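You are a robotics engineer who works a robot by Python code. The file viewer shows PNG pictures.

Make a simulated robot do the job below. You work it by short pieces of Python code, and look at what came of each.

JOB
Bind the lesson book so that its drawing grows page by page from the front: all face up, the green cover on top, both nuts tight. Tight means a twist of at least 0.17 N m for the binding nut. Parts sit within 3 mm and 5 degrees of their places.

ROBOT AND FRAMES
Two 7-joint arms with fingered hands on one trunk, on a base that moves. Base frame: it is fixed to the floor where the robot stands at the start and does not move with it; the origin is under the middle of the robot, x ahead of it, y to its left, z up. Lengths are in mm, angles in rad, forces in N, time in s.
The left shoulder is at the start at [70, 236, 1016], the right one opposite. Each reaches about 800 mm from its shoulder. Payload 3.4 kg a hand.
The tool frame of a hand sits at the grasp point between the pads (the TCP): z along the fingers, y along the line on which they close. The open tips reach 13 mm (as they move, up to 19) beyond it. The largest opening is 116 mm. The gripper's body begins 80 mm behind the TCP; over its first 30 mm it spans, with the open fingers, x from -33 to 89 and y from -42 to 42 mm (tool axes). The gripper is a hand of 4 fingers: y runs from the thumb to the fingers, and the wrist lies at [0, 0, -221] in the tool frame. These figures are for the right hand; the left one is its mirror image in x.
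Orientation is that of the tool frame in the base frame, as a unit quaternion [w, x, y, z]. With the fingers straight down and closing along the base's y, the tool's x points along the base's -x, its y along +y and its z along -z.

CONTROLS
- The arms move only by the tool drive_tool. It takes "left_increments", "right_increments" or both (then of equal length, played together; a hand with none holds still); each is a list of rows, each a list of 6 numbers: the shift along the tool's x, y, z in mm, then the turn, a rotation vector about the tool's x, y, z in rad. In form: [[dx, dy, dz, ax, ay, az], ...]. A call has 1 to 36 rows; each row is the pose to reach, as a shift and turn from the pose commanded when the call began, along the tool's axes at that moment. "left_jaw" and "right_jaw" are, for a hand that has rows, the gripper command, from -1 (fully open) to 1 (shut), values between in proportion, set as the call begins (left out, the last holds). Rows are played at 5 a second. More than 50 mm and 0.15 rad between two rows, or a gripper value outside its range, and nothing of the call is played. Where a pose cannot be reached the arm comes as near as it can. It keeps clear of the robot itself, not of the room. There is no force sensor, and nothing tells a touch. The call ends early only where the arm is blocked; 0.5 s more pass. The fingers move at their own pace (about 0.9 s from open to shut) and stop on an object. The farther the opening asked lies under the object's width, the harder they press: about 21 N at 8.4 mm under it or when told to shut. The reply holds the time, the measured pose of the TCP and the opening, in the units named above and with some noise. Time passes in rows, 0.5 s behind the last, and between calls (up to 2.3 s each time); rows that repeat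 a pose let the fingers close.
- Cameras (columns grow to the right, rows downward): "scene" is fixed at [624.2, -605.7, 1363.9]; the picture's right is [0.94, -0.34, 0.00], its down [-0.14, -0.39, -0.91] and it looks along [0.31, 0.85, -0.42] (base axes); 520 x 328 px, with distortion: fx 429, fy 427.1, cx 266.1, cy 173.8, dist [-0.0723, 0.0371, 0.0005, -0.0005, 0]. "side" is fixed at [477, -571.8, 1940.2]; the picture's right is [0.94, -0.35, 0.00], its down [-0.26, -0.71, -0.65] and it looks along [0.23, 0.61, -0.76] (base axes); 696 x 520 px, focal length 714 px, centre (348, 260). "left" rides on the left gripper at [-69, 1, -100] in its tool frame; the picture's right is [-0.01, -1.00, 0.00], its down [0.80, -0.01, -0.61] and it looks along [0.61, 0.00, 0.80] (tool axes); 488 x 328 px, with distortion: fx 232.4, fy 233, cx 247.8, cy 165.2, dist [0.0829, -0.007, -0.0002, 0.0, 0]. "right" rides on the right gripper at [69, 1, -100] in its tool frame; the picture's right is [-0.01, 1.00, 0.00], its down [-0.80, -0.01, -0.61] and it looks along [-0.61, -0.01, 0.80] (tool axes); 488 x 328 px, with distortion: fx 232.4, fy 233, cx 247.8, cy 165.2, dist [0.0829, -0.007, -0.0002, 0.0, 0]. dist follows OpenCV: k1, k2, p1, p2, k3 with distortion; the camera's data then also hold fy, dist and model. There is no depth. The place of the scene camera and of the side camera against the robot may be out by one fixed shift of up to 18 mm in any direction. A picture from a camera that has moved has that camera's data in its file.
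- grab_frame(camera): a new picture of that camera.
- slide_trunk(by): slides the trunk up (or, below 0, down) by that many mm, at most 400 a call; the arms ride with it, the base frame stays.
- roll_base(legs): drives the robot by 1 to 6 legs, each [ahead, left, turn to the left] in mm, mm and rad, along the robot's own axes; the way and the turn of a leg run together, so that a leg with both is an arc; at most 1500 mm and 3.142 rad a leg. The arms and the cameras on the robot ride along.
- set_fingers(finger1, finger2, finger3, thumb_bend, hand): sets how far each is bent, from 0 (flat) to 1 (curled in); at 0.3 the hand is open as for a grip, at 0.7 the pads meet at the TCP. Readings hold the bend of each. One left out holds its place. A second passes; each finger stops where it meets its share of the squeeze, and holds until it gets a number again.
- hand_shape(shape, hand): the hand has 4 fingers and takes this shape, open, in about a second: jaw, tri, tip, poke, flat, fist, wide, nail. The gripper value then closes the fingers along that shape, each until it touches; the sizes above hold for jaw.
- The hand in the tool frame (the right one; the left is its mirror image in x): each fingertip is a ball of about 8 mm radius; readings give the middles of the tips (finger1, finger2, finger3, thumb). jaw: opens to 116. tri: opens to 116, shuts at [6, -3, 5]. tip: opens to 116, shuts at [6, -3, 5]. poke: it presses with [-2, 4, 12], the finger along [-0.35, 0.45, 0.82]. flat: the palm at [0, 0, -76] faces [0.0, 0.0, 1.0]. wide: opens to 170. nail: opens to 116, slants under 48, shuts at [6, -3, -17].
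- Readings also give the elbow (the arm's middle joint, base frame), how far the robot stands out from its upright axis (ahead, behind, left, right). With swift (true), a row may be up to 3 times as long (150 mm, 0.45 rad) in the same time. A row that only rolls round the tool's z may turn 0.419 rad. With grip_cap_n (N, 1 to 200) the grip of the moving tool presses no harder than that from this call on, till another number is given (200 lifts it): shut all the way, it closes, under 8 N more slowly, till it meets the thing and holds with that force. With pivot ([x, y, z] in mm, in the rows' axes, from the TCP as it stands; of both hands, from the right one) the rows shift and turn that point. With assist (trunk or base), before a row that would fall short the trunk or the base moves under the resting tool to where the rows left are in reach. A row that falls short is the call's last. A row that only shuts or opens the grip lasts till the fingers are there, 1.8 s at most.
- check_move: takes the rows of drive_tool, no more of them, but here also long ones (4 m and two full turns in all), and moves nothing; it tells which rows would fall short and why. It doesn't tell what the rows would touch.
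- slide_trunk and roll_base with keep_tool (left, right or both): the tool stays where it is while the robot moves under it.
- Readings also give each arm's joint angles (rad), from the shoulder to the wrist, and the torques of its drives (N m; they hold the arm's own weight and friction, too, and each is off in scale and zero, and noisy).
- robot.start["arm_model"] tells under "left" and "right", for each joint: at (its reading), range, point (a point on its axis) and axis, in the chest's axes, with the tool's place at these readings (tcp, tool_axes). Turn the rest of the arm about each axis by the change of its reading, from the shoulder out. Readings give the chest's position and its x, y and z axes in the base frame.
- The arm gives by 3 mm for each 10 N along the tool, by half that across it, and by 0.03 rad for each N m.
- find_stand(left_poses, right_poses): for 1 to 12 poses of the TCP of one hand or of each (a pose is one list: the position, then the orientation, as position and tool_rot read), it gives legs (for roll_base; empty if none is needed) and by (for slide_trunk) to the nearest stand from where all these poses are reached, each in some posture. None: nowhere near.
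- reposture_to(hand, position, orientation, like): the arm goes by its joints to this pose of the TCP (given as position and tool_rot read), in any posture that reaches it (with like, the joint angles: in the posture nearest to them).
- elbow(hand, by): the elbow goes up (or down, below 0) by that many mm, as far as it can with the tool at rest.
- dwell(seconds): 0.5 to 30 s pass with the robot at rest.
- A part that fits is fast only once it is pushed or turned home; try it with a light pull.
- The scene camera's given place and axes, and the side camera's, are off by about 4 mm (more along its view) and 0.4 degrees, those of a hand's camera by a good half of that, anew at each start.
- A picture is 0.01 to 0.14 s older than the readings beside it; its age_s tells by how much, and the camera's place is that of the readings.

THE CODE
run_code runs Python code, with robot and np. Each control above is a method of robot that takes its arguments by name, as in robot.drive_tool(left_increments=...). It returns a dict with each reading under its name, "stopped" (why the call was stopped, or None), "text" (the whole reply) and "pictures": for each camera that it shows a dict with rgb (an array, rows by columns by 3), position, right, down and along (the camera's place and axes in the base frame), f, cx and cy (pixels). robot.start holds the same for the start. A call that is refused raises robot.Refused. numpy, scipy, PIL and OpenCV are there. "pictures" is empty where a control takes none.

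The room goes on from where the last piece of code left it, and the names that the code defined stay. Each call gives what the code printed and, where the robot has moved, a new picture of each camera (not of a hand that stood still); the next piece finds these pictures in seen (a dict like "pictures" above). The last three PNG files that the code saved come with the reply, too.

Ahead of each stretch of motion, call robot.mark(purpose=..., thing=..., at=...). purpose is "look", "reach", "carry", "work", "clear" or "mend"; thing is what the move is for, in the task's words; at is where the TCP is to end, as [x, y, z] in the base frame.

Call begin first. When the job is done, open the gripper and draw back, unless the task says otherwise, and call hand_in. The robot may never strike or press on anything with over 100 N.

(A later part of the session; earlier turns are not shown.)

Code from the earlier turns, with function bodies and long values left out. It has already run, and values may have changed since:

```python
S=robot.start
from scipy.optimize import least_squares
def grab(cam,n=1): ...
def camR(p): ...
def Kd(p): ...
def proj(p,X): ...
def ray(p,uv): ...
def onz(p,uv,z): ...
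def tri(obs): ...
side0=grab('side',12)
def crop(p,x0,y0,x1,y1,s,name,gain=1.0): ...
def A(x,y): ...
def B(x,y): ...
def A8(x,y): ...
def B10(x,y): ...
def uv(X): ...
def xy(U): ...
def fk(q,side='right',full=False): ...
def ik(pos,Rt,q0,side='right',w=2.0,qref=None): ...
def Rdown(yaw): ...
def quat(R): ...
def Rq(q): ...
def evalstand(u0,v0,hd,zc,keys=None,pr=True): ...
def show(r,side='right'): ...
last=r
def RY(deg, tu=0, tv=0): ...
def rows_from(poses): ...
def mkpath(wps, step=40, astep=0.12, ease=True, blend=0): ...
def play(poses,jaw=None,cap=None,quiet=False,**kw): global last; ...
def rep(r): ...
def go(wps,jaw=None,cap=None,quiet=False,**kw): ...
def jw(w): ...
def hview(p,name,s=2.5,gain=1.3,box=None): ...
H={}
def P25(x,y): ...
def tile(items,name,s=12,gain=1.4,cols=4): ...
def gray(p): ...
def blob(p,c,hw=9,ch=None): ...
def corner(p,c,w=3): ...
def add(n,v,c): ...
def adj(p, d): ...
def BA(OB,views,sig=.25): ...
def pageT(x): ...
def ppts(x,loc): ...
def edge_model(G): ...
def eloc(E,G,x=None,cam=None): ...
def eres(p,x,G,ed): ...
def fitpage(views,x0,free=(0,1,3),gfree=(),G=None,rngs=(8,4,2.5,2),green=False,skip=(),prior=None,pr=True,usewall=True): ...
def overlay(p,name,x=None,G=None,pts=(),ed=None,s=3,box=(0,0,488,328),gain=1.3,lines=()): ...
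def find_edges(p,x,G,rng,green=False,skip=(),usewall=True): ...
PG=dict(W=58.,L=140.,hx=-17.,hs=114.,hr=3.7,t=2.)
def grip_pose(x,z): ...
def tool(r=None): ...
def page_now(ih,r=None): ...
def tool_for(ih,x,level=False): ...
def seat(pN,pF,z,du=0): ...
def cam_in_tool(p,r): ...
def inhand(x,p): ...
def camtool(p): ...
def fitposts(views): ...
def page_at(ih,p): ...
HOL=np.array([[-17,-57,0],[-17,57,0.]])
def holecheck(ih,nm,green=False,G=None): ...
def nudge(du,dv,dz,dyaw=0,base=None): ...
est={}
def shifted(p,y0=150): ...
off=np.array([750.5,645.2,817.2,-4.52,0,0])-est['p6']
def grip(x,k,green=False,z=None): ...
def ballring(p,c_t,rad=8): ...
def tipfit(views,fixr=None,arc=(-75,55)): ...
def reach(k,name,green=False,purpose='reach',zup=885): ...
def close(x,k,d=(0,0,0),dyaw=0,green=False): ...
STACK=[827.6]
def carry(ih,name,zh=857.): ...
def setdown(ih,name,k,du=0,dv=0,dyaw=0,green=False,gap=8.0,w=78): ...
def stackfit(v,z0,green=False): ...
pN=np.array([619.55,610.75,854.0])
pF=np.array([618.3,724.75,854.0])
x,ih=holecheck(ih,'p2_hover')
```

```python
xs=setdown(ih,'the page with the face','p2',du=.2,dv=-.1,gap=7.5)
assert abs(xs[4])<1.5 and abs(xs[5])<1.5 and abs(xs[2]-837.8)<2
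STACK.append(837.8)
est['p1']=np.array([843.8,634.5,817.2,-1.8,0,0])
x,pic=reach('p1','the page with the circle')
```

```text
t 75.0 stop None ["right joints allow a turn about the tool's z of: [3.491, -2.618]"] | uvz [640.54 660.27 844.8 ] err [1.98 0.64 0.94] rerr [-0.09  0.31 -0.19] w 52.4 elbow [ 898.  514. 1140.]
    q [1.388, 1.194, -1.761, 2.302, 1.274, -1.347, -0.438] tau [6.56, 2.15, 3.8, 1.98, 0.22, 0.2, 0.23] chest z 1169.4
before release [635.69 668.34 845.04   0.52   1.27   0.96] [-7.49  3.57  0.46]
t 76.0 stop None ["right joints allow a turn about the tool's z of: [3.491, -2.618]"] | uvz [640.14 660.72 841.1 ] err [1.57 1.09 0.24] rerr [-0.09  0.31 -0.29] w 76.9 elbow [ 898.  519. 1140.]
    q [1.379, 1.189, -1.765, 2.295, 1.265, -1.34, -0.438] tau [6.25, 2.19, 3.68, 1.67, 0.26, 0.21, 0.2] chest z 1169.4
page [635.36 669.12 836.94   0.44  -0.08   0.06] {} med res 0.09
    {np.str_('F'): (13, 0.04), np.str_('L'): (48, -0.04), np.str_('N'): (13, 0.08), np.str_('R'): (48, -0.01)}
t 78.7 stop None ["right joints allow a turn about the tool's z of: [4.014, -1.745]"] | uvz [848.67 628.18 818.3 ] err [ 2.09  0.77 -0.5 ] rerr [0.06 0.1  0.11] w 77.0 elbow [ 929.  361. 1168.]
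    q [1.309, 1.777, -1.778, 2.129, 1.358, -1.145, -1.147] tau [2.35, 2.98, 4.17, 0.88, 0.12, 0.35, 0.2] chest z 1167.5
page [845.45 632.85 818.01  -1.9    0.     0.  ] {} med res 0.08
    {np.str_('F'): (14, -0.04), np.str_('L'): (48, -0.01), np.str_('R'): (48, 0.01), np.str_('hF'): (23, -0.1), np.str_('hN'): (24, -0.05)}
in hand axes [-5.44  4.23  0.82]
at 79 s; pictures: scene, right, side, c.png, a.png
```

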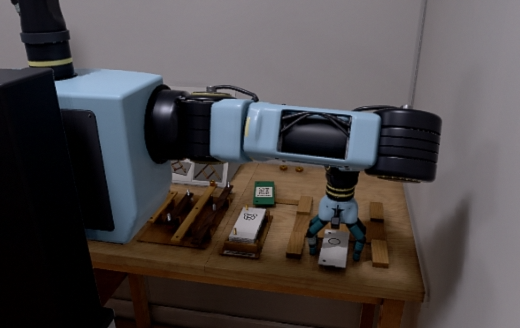

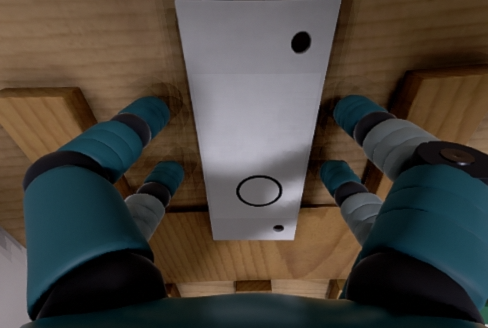

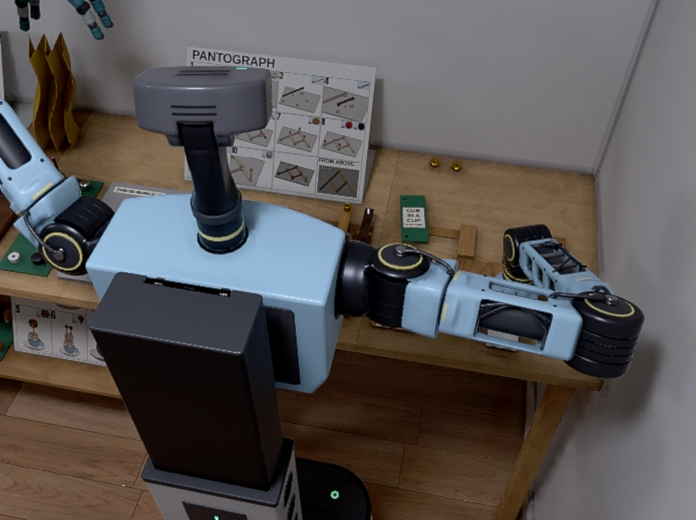

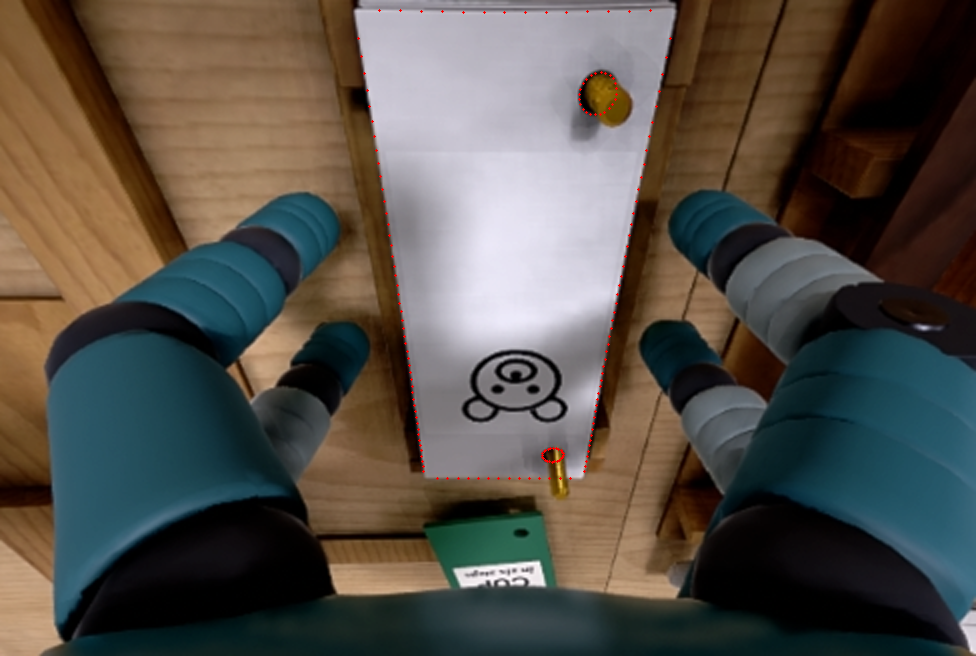

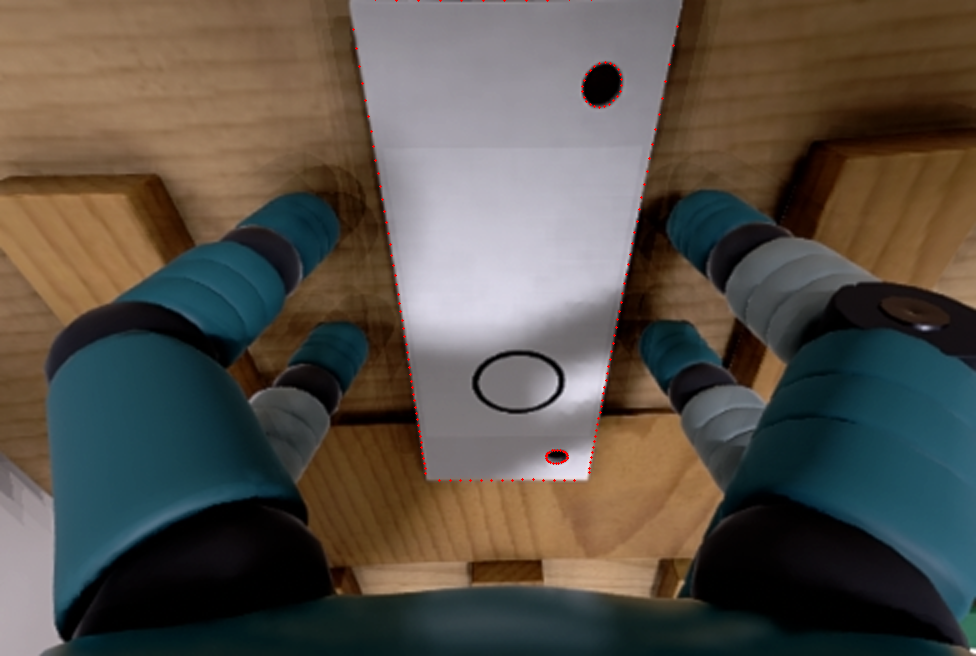

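```python
ih,x=close(x,'p1',(-.6,0,.6))
assert abs(x[4])<1.5 and abs(x[5])<1.5 and -.7<ih[0][2]<3.0 and last['right_width']>50
BIAS=np.array([1.0,.6,0.])
r=carry(ih,'the page with the circle onto the posts',zh=858)
x,ih=holecheck(ih,'p1_hover')
```

```text
t 80.8 stop None ["right joints allow a turn about the tool's z of: [4.014, -1.745]"] | uvz [848.14 628.09 818.5 ] err [ 2.16  0.68 -0.9 ] rerr [0.16 0.04 0.11] w 52.7 elbow [ 929.  361. 1168.]
    q [1.309, 1.778, -1.778, 2.133, 1.356, -1.145, -1.143] tau [2.2, 3.52, 3.94, 0.59, 0.19, 0.23, 0.16] chest z 1167.5
page [846.2  634.24 816.43  -1.71  -0.04  -0.24] {} med res 0.11
    {np.str_('F'): (14, -0.05), np.str_('L'): (38, 0.01), np.str_('R'): (37, -0.02), np.str_('hF'): (24, -0.11), np.str_('hN'): (24, -0.1)}
in hand [-5.65  2.78  0.92] [[18.5, 34.7, 5.3], [-18.5, 34.8, 3.9], [-18.5, -33.8, 3.8], [18.7, -33.9, 4.1]]
t 84.2 stop None ["right joints allow a turn about the tool's z of: [3.316, -2.618]"] | uvz [638.89 661.59 859.4 ] err [ 1.12 -0.13  0.48] rerr [-0.2   0.11 -0.3 ] w 52.7 elbow [ 900.  515. 1147.]
    q [1.408, 1.197, -1.74, 2.313, 1.309, -1.375, -0.426] tau [6.89, 2.39, 3.72, 1.5, 0.19, 0.22, 0.13] chest z 1172.5
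page [634.93 668.32 858.39   0.46  -0.47  -0.57] inhand [-5.78  2.84  1.04] 
 hole-post by cam pose [[-1.16, 0.44, 4.69], [-0.83, 0.43, 3.75]] 
 by tcp [[-0.3, -0.47, 4.64], [0.47, -0.48, 3.72]]
 px per mm u [-44.86   0.62] v [-6.11 51.52]
 px per mm u [-40.91  -0.14] v [-2.86 26.65]
at 84 s; pictures: scene, right, side, a.png, b.png
```

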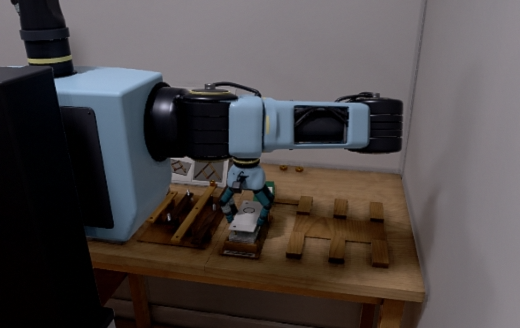

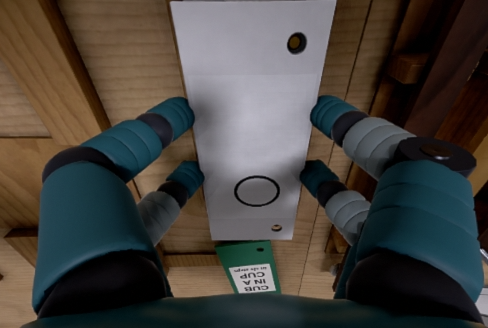

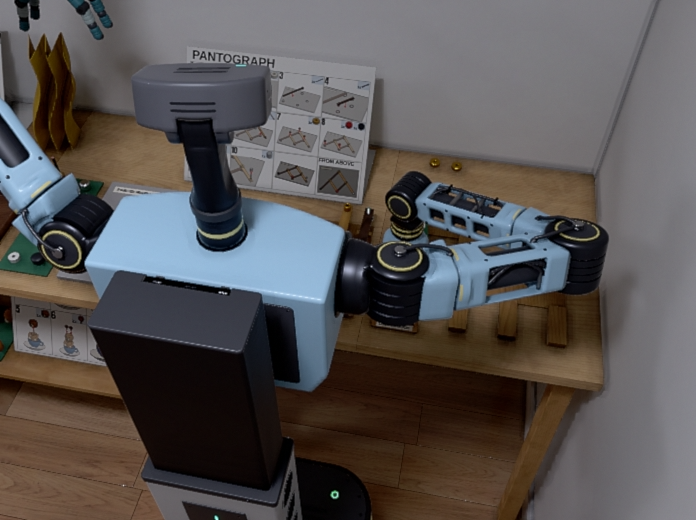

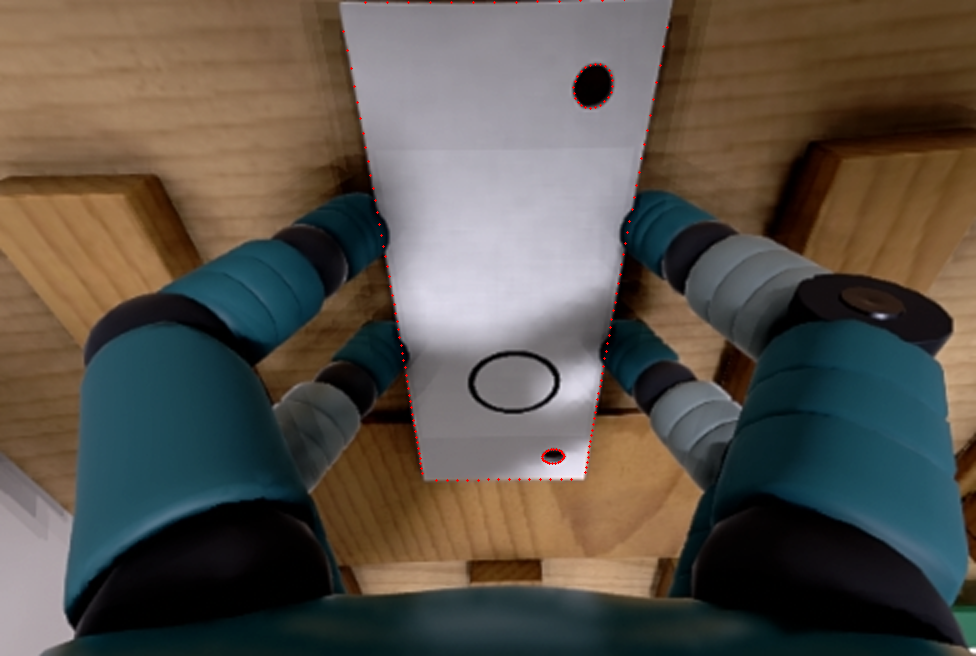

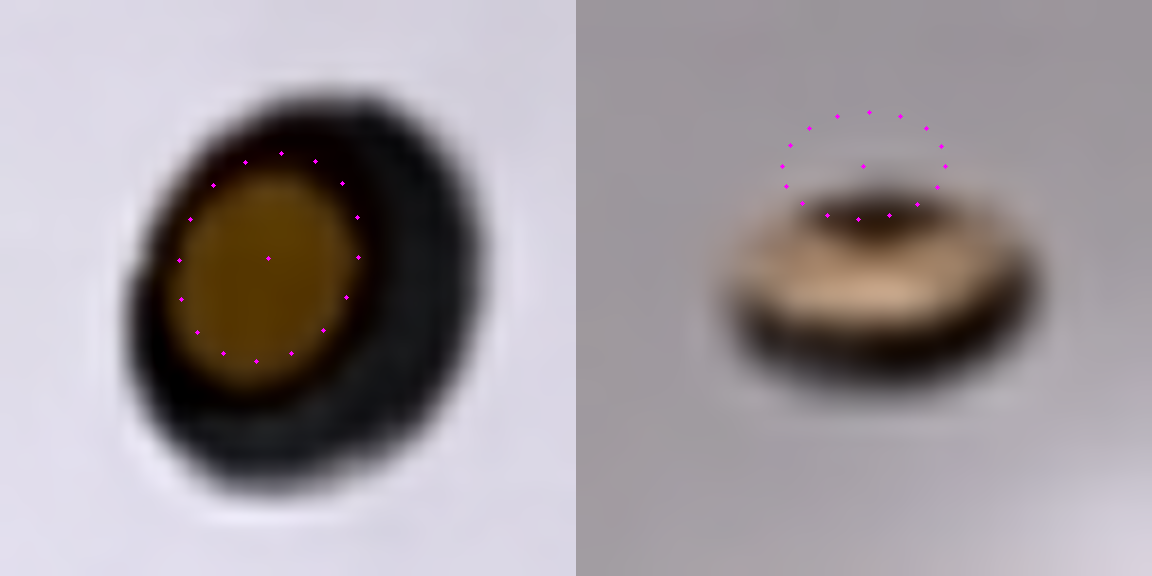

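```python
xs=setdown(ih,'the page with the circle','p1',gap=7)
STACK.append(840.3)
for k,a,b in [('pin far top',P25(718,593),(203,106)),('bar far R',P25(697,587),(196,109)),('pin mid',P25(741,402),None)]:
    if b: X,e=tri([(H['A'],a),(H['0'],b)]);print(k,uv(X),np.round(e,1))
print(uv(onz(side0,(746/2,420/2),835)[0])+[6.6,0,0],uv(onz(side0,(752/2,425/2),807)[0])+[6.6,0,0])
```

```text
t 85.7 stop None ["right joints allow a turn about the tool's z of: [3.491, -2.618]"] | uvz [638.36 661.5  846.5 ] err [ 0.59 -0.22  0.66] rerr [-0.25  0.27 -0.14] w 52.7 elbow [ 897.  517. 1143.]
    q [1.381, 1.183, -1.754, 2.297, 1.276, -1.353, -0.421] tau [6.67, 0.98, 3.85, 0.93, 0.22, 0.4, 0.21] chest z 1172.5
before release [634.37 668.26 846.05   0.48  -0.71  -0.28] [-5.86  2.76  0.95]
t 86.7 stop None ["right joints allow a turn about the tool's z of: [3.491, -2.618]"] | uvz [637.84 660.82 843.6 ] err [ 0.07 -0.9   0.76] rerr [-0.09  0.31 -0.14] w 78.0 elbow [ 896.  518. 1140.]
    q [1.372, 1.18, -1.759, 2.293, 1.265, -1.344, -0.419] tau [6.97, 2.35, 3.98, 1.41, 0.28, 0.18, 0.24] chest z 1172.5
page [634.65 666.25 840.1    0.59   0.22  -0.44] {} med res 0.08
    {np.str_('F'): (13, -0.04), np.str_('L'): (48, -0.01), np.str_('R'): (48, 0.02)}
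pin far top [533.59 848.88 844.54] [0.8 0.8]
bar far R [545.01 856.72 835.44] [0.2 0.2]
[544.14 857.64 835.  ] [547.79 878.89 807.  ]
at 87 s; pictures: scene, right, side, c.png
```

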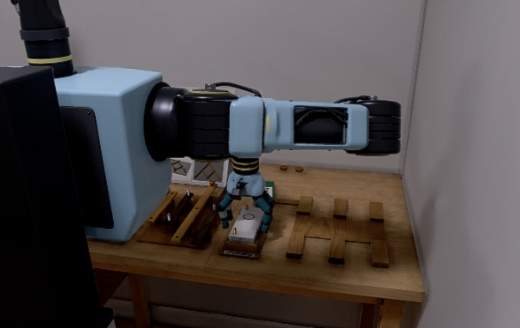

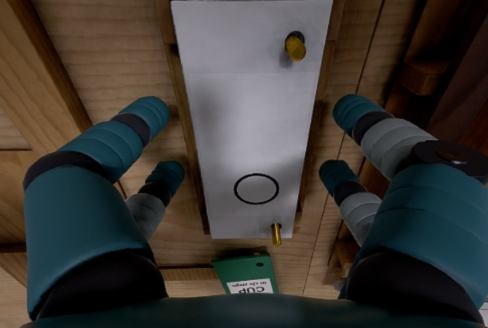

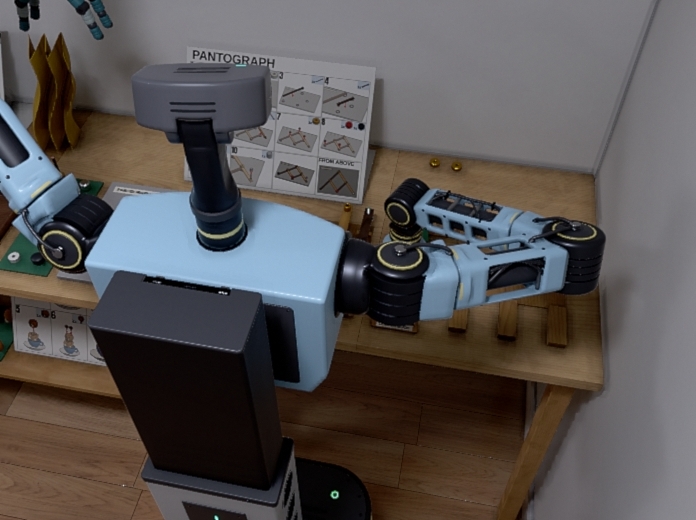

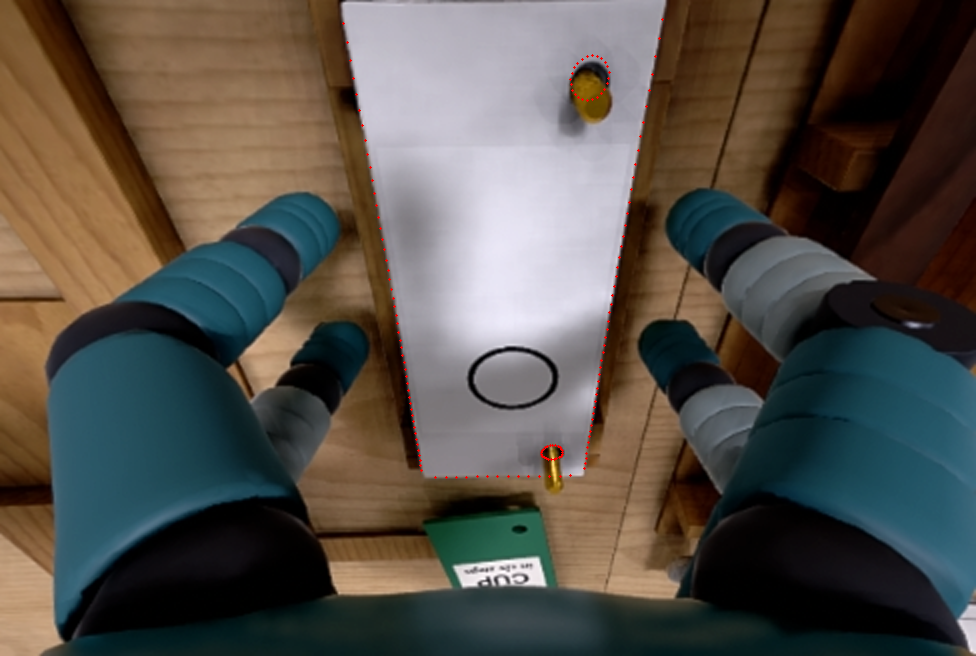

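```python
est['cov']=np.array([631.3,867.8,817.3,10.6,0,0])
x,pic=reach('cov','the green cover',green=True)
fitpage([pic],x,free=(0,1,2,3),gfree=('W','L','hx','hr'),green=True,rngs=(3,2));
```

```text
t 90.1 stop None ["right joints allow a turn about the tool's z of: [4.014, -1.92]"] | uvz [635.69 861.46 820.3 ] err [ 0.15 -0.01  1.4 ] rerr [ 0.29  0.37 -0.11] w 78.3 elbow [ 804.  616. 1126.]
    q [1.377, 0.681, -1.681, 1.354, 1.47, -1.304, -1.051] tau [12.66, 2.15, 5.25, 0.98, 0.23, 0.2, 0.16] chest z 1170.8
page [631.68 869.1  818.21  10.56   0.     0.  ] {} med res 0.15
    {np.str_('F'): (14, 0.25), np.str_('L'): (48, 0.03), np.str_('N'): (14, 0.13), np.str_('R'): (48, -0.04), np.str_('hF'): (17, 0.27), np.str_('hN'): (24, 0.17)}
in hand axes [-7.41  3.01  2.43]
page [631.76 868.86 818.51  10.54   0.     0.  ] {'W': np.float64(57.84), 'L': np.float64(139.46), 'hx': np.float64(-17.13), 'hr': np.float64(3.76)} med res 0.12
    {np.str_('F'): (14, 0.18), np.str_('L'): (48, 0.0), np.str_('N'): (14, -0.01), np.str_('R'): (48, 0.0), np.str_('hF'): (17, 0.11), np.str_('hN'): (24, 0.01)}
at 90 s; pictures: scene, right, side, a.png
```

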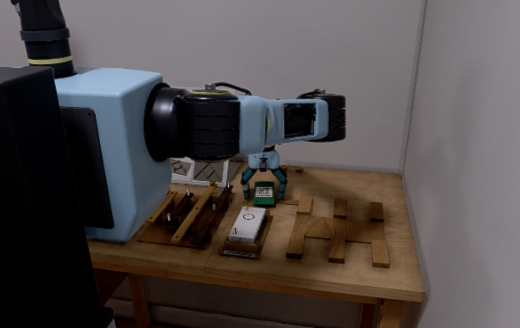

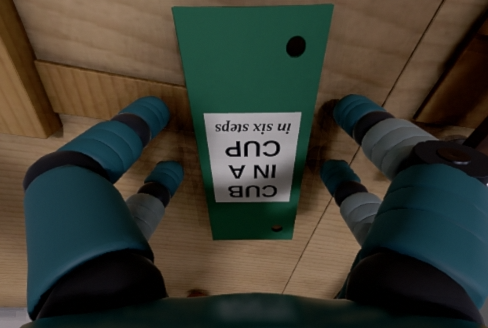

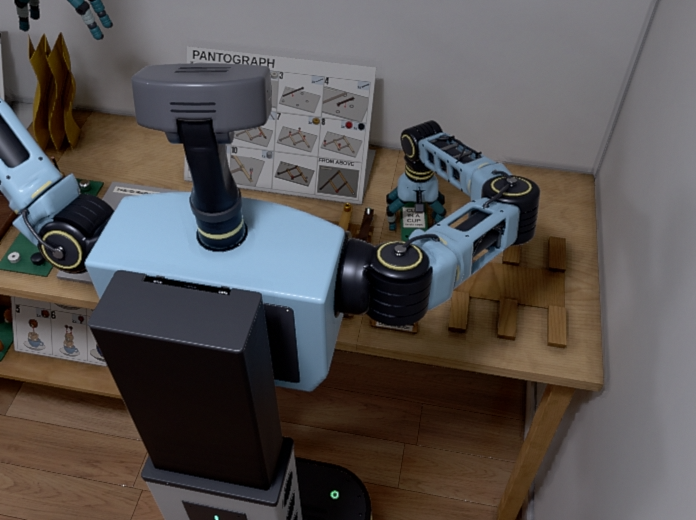

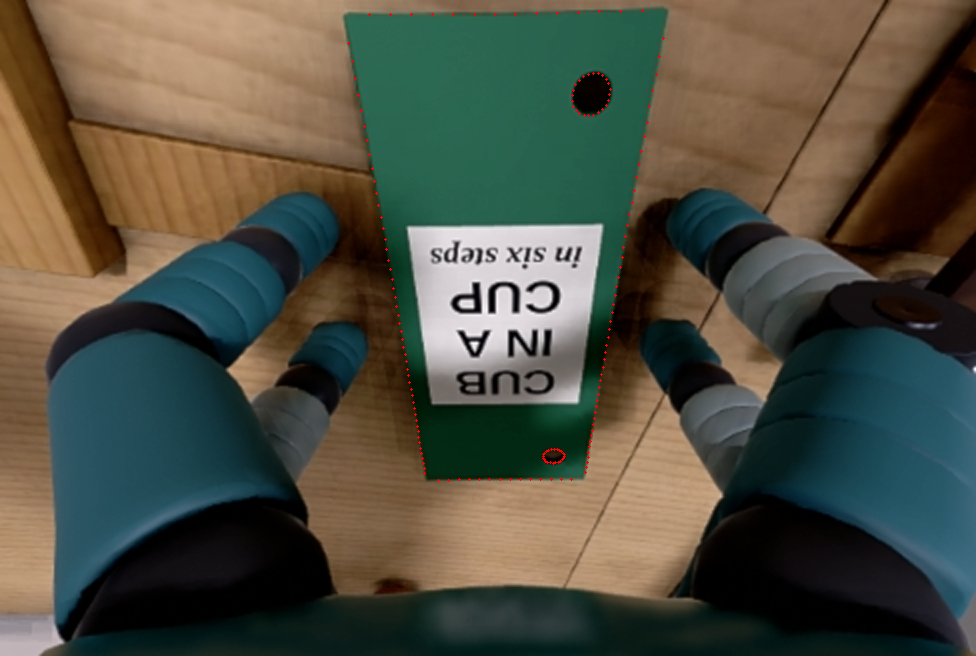

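```python
ih,x=close(x,'cov',(0,0,-.7),green=True)
assert abs(x[4])<1.5 and abs(x[5])<1.5 and -.7<ih[0][2]<3.0 and last['right_width']>50
BIAS=np.array([.9,.8,0.])
r=carry(ih,'the green cover onto the posts',zh=858.3)
x,ih=holecheck(ih,'cov_hover',green=True)
```

```text
t 92.0 stop None ["right joints allow a turn about the tool's z of: [4.014, -1.92]"] | uvz [638.14 861.7  820.2 ] err [2.6  0.23 2.  ] rerr [ 0.14  0.31 -0.11] w 52.6 elbow [ 801.  615. 1121.]
    q [1.375, 0.681, -1.681, 1.351, 1.47, -1.304, -1.054] tau [12.45, 1.7, 4.98, 0.87, 0.16, 0.2, 0.2] chest z 1170.8
page [631.55 868.76 819.18  10.16  -0.33   0.06] {} med res 0.14
    {np.str_('F'): (14, 0.06), np.str_('L'): (35, 0.11), np.str_('N'): (14, 0.08), np.str_('R'): (35, 0.04), np.str_('hF'): (16, 0.29), np.str_('hN'): (24, 0.21)}
in hand [-7.4   3.81  1.35] [[18.6, 35.6, 4.3], [-18.7, 35.6, 4.1], [-18.4, -32.3, 4.2], [19.0, -33.4, 4.1]]
t 95.4 stop None ["right joints allow a turn about the tool's z of: [3.491, -2.443]"] | uvz [642.43 659.32 861.  ] err [ 3.48 -0.47  1.35] rerr [0.   0.   0.31] w 52.6 elbow [ 902.  507. 1150.]
    q [1.4, 1.213, -1.731, 2.325, 1.304, -1.382, -0.442] tau [6.11, 1.63, 4.0, 1.4, 0.14, 0.3, 0.17] chest z 1171.8
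page [638.3  666.93 859.11   0.92  -0.48  -0.18] inhand [-7.46  3.86  1.5 ] 
 hole-post by cam pose [[2.67, -1.08, 5.54], [2.08, -1.1, 4.57]] 
 by tcp [[2.8, -1.33, 5.99], [2.18, -1.34, 5.01]]
 px per mm u [-44.01   0.06] v [-6.71 49.93]
 px per mm u [-40.4   -0.57] v [-3.35 26.19]
at 95 s; pictures: scene, right, side, a.png, b.png
```

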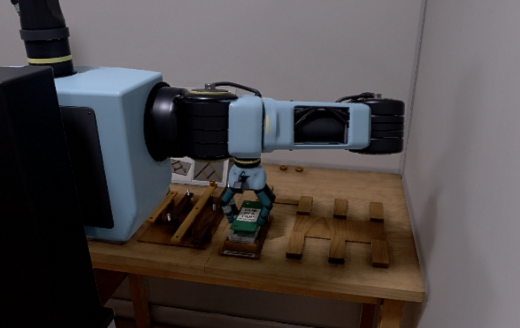

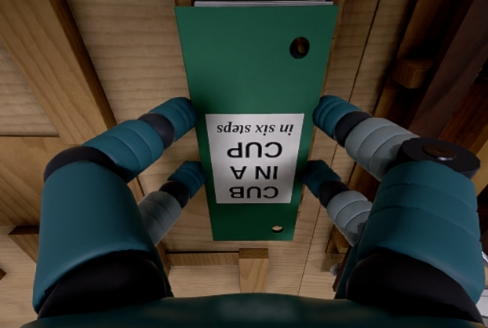

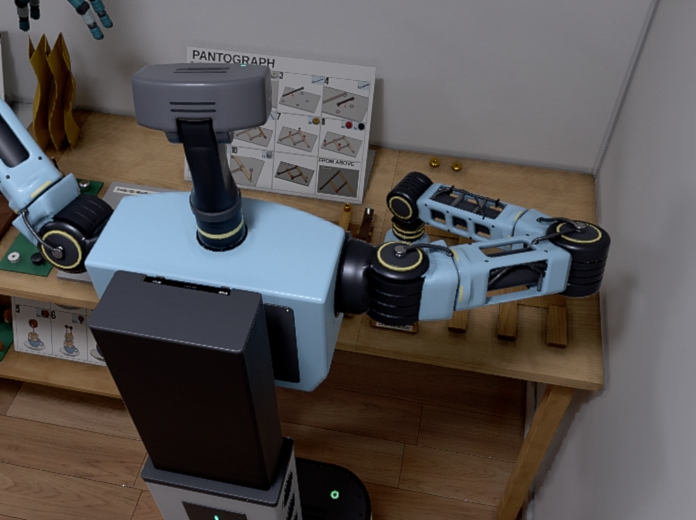

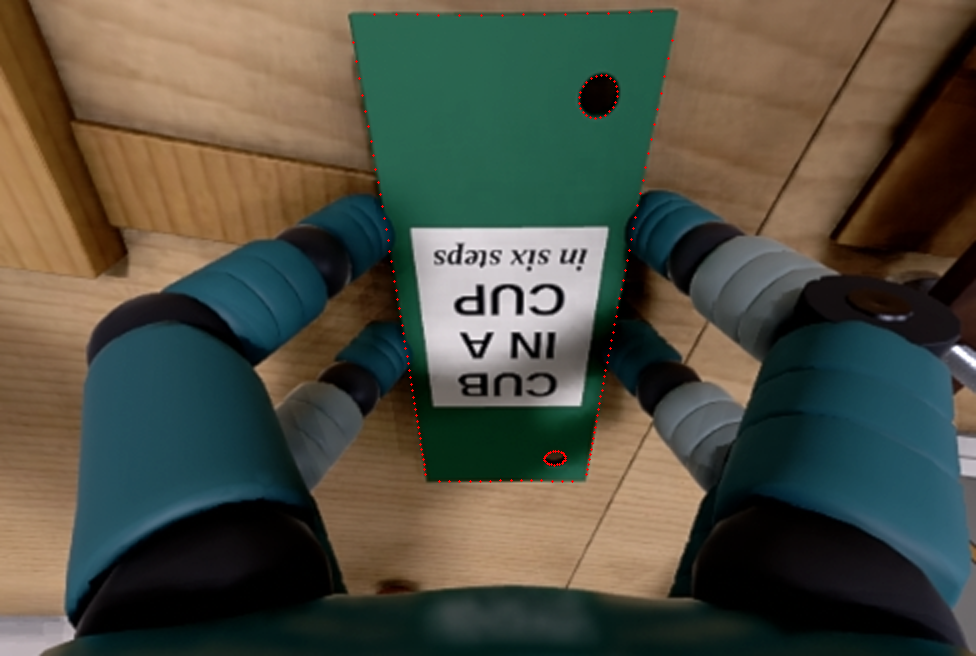

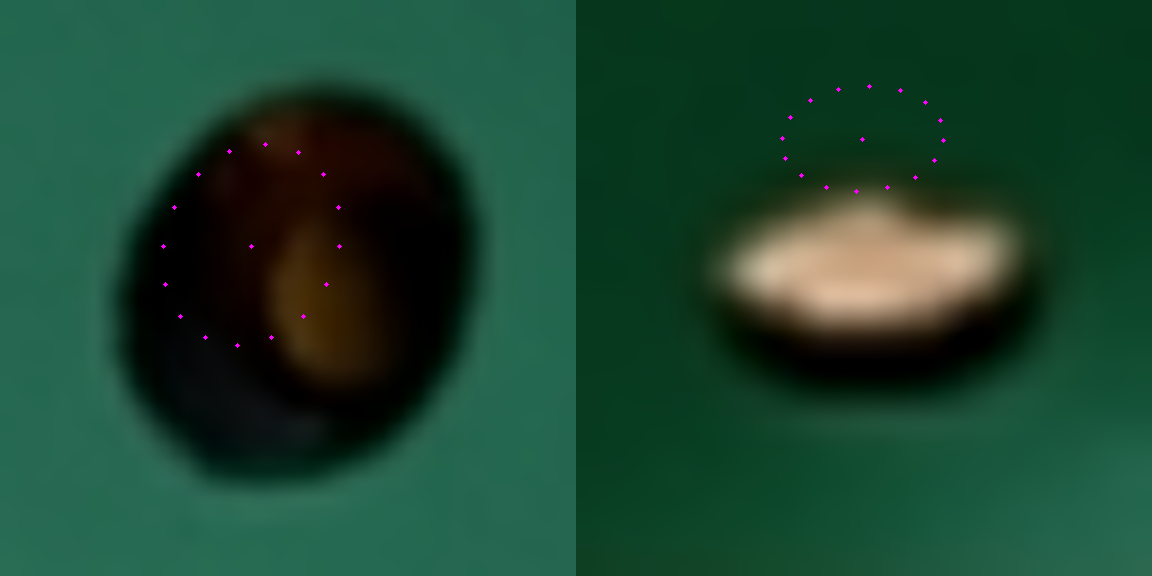

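```python
r=play([nudge(-1.2,.4,-1,-.1),nudge(-1.2,.4,-2.2,-.1)])
x,ih=holecheck(ih,'cov_hover2',green=True)
```

```text
t 96.2 stop None ["right joints allow a turn about the tool's z of: [3.491, -2.618]"] | uvz [639.82 660.29 856.6 ] err [ 2.07  0.09 -0.85] rerr [-0.16 -0.05 -0.1 ] w 52.6 elbow [ 899.  513. 1145.]
    q [1.395, 1.203, -1.733, 2.318, 1.297, -1.377, -0.428] tau [6.62, 1.7, 4.06, 1.54, 0.13, 0.23, 0.22] chest z 1171.8
page [635.9  668.31 855.82   0.32  -0.27  -0.57] inhand [-7.47  3.93  1.35] 
 hole-post by cam pose [[-0.33, 0.46, 1.92], [0.28, 0.46, 1.38]] 
 by tcp [[-0.3, -0.19, 1.44], [0.04, -0.19, 0.63]]
 px per mm u [-45.29   0.68] v [-6.57 51.05]
 px per mm u [-41.12  -0.2 ] v [-3.01 26.28]
at 96 s; pictures: scene, side, b.png
```

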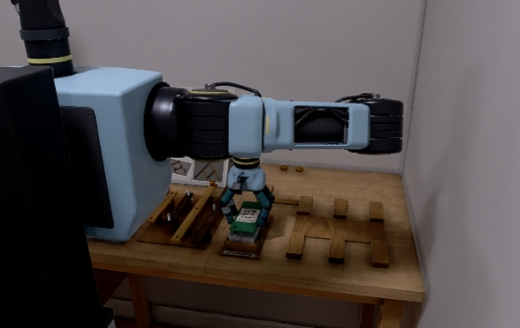

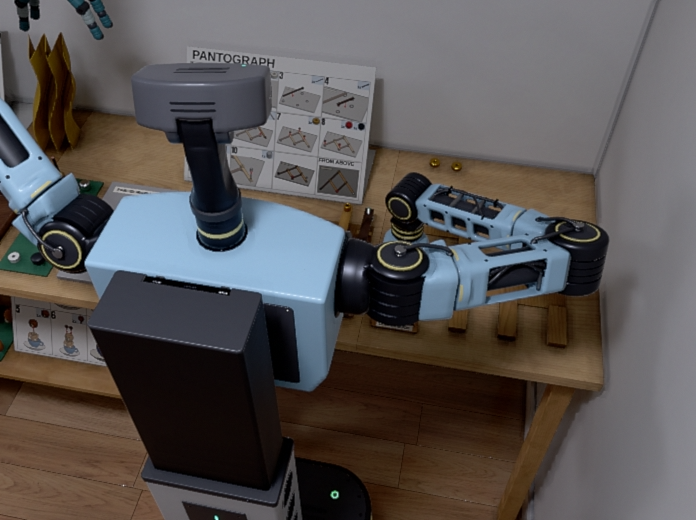

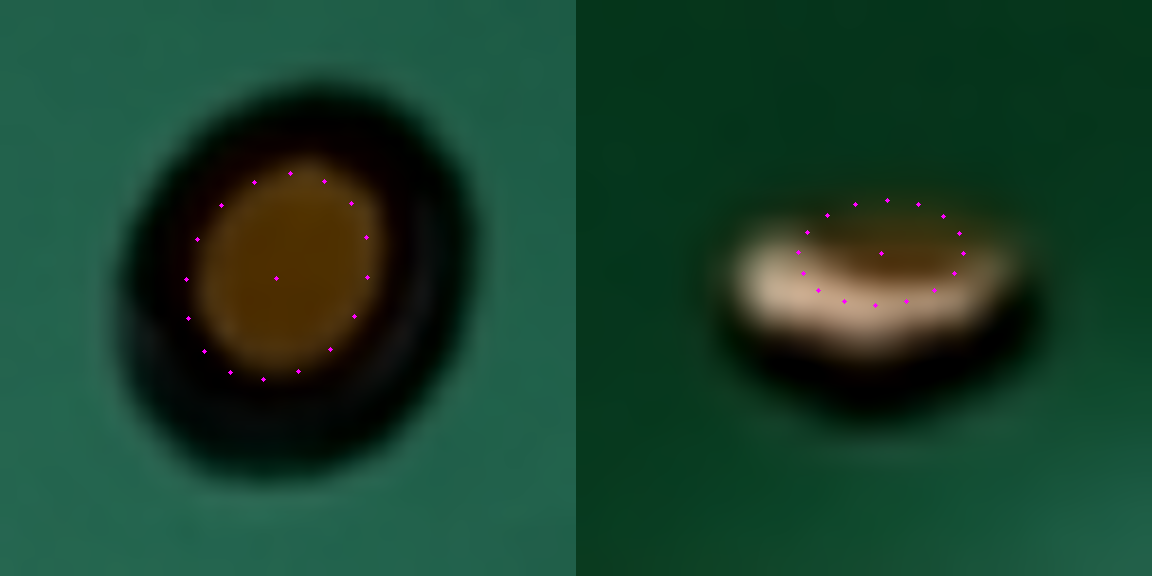

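```python
xs=setdown(ih,'the green cover','cov',gap=7,green=True)
tile([(H[v],proj(H[v],xy(q))[0],14) for v in ('cov_set','p1_set') for q in (pN,pF)],'b.png',s=11,gain=1.6)
sc=grab('scene',10);crop(sc,215,200,285,265,14,'a.png',1.8)
```

```text
t 97.4 stop None ["right joints allow a turn about the tool's z of: [3.491, -2.618]"] | uvz [640.45 660.8  849.8 ] err [2.7  0.6  1.15] rerr [-0.05 -0.1  -0.1 ] w 52.6 elbow [ 896.  515. 1143.]
    q [1.377, 1.194, -1.742, 2.307, 1.278, -1.363, -0.426] tau [5.94, 1.99, 3.96, 0.95, 0.16, 0.33, 0.21] chest z 1171.8
before release [636.78 667.19 848.33   0.31  -0.67  -0.14] [-7.47  3.81  1.39]
t 98.4 stop None ["right joints allow a turn about the tool's z of: [3.491, -2.618]"] | uvz [639.77 659.43 845.6 ] err [ 2.02 -0.77 -0.05] rerr [-0.05 -0.1  -0.1 ] w 76.9 elbow [ 898.  516. 1145.]
    q [1.368, 1.192, -1.747, 2.302, 1.265, -1.354, -0.426] tau [6.77, 1.9, 4.13, 1.51, 0.29, 0.26, 0.22] chest z 1171.8
page [636.08 668.35 842.12   0.63  -0.08  -0.04] {} med res 0.10
    {np.str_('F'): (12, 0.03), np.str_('L'): (48, 0.01), np.str_('N'): (14, 0.02), np.str_('R'): (48, 0.0)}
tile origin 289 38 scale 11.0
tile origin 265 227 scale 11.0
tile origin 282 38 scale 11.0
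tile origin 262 231 scale 11.0
at 98 s; pictures: scene, right, side, c.png, b.png, a.png
```

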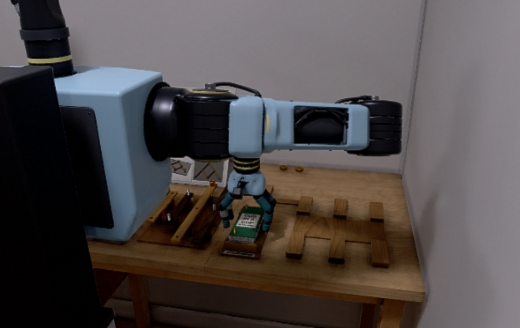

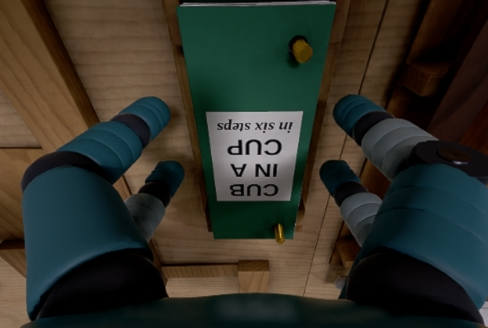

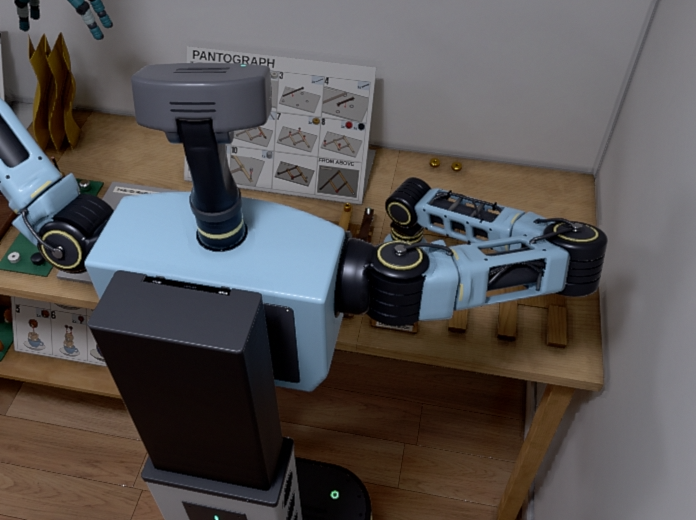

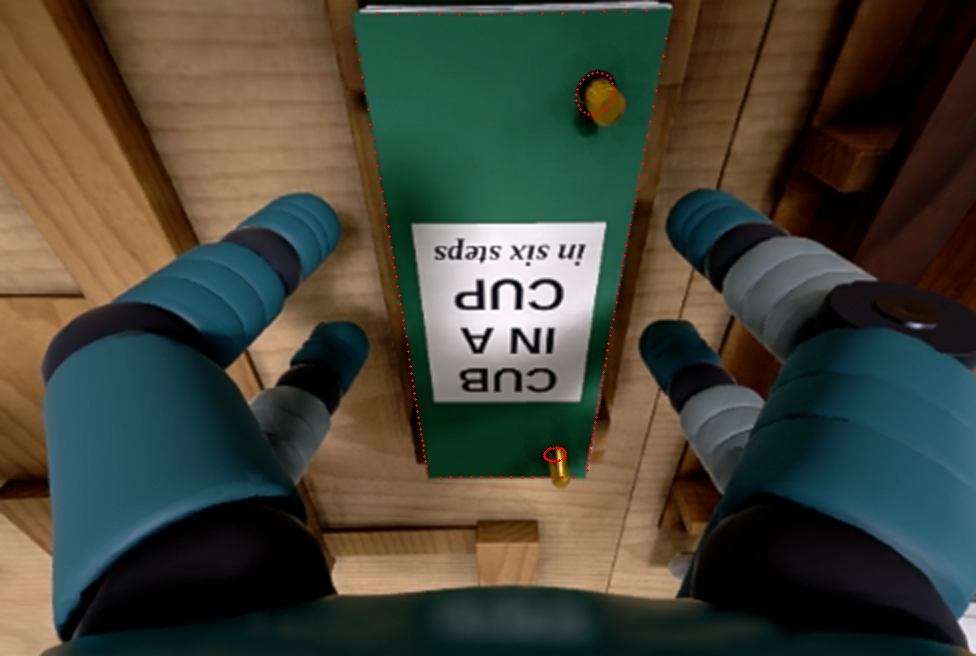

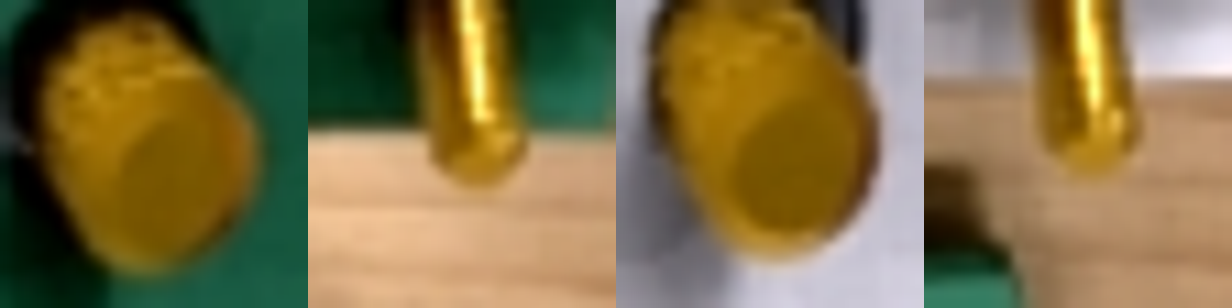

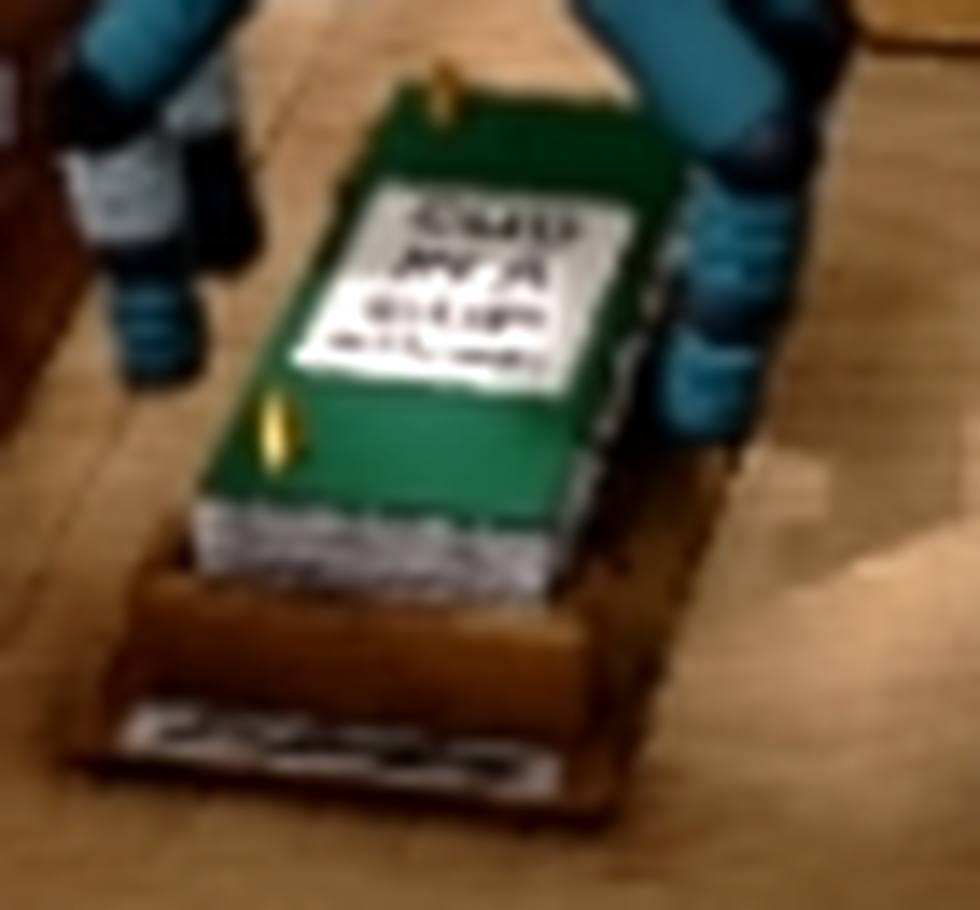

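```python
n1,e=tri([(H['A'],(182+37.1-.5,262+26.8-.5)),(H['0'],(136+22.8-.5,178+24.0-.5))]);print(uv(n1),e)
for nm,p,px in [('n1 A',H['A'],(218.6,288.3)),('n2 A',H['A'],(193.2,288.3)),('n1 0',H['0'],(158.3,201.5)),('n1 side',side0,(410+24.8,145+16.5)),('n2 side',side0,(410+46.6,145+20.2))]:
    print(nm,[uv(onz(p,px,z)[0]) for z in (812,815,818)])
for nm,p,px,z in [('table back edge 0',H['0'],(170,210.5),803),('wall shade 0',H['0'],(170,216),803),('edge cov',H['cov_pre'],(15,307),803),('edge A',H['A'],(200,292.5),803)]:
    print(nm,uv(onz(p,px,z)[0]))
def cyl(c,R,z0,z1,n=24):
    return [xy([c[0]+R*np.cos(t),c[1]+R*np.sin(t),z]) for z in (z0,z1) for t in np.linspace(0,6.283,n,endpoint=False)]
c=uv(n1)
overlay(H['0'],'a.png',pts=cyl(c,12,c[2]-12,c[2]),box=(140,185,180,220),s=20,gain=1.7)
overlay(H['A'],'b.png',pts=cyl(c,12,c[2]-12,c[2]),box=(180,270,235,300),s=20,gain=1.7)
```

```text
[ 654.18 1067.72  811.88] [0.340277349751034, 0.3402773497513086]
n1 A [array([ 653.83, 1066.97,  812.  ]), array([ 652.99, 1060.63,  815.  ]), array([ 652.15, 1054.3 ,  818.  ])]
n2 A [array([ 706.45, 1065.15,  812.  ]), array([ 704.95, 1058.84,  815.  ]), array([ 703.44, 1052.53,  818.  ])]
n1 0 [array([ 654.5 , 1067.88,  812.  ]), array([ 652.86, 1064.78,  815.  ]), array([ 651.22, 1061.68,  818.  ])]
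n1 side [array([ 648.4 , 1069.56,  812.  ]), array([ 648.56, 1066.09,  815.  ]), array([ 648.71, 1062.63,  818.  ])]
n2 side [array([ 700.44, 1066.92,  812.  ]), array([ 700.46, 1063.47,  815.  ]), array([ 700.48, 1060.02,  818.  ])]
table back edge 0 [ 640.74 1105.02  803.  ]
wall shade 0 [ 644.2  1122.78  803.  ]
edge cov [ 836.93 1105.35  803.  ]
edge A [ 698.73 1103.09  803.  ]
at 98 s; pictures: a.png, b.png
```

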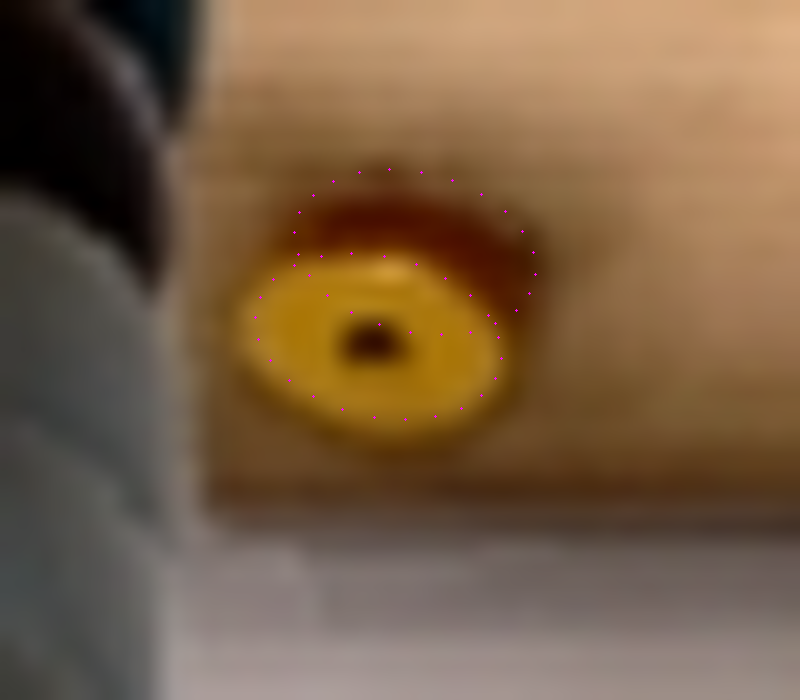

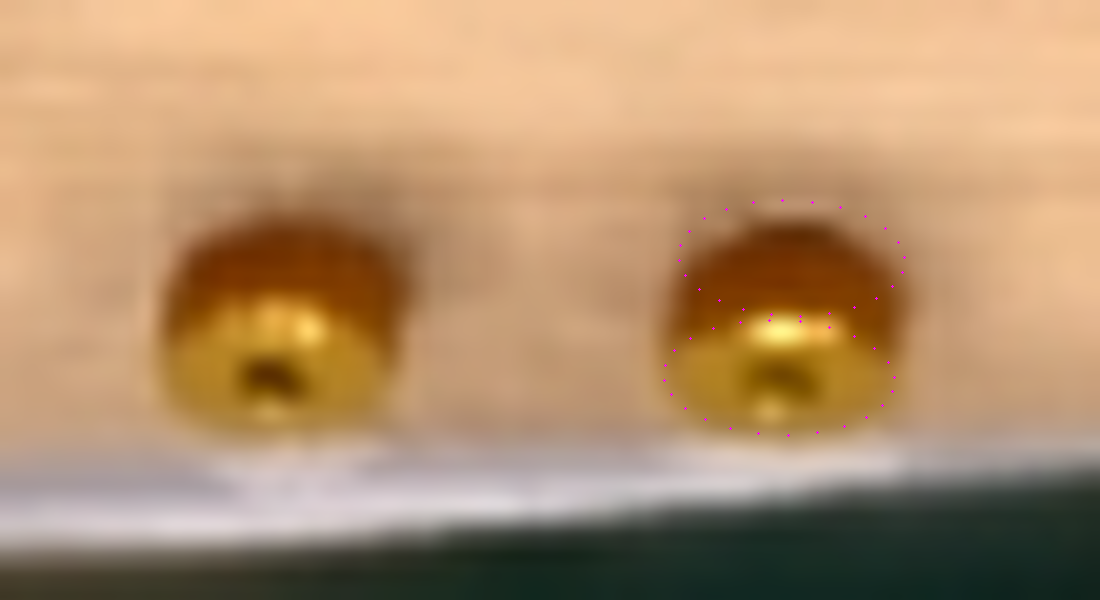

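```python
def toolpts(S_,side,loc):
    return np.array(S_[side+'_position'])+np.array(loc,float)@Rq(S_[side+'_tool_rot']).T
sh=xy(-off[:3])   # side camera's frame against the hand camera's
def grid(side,sg):
    return list(toolpts(S,side,[[sg*x,0,z] for x in (-70,-50,-33,0,33,69,89) for z in range(-260,10,20)])+sh)
overlay(side0,'a.png',pts=grid('left',-1),box=(30,15,170,220),s=6,gain=1.8)
overlay(side0,'b.png',pts=grid('right',1),box=(105,280,265,480),s=6,gain=1.8)
hview(H['cov_pre'],'c.png',s=14,box=(0,290,60,328),gain=1.8)
```

```text
at 98 s; pictures: a.png, b.png, c.png
```

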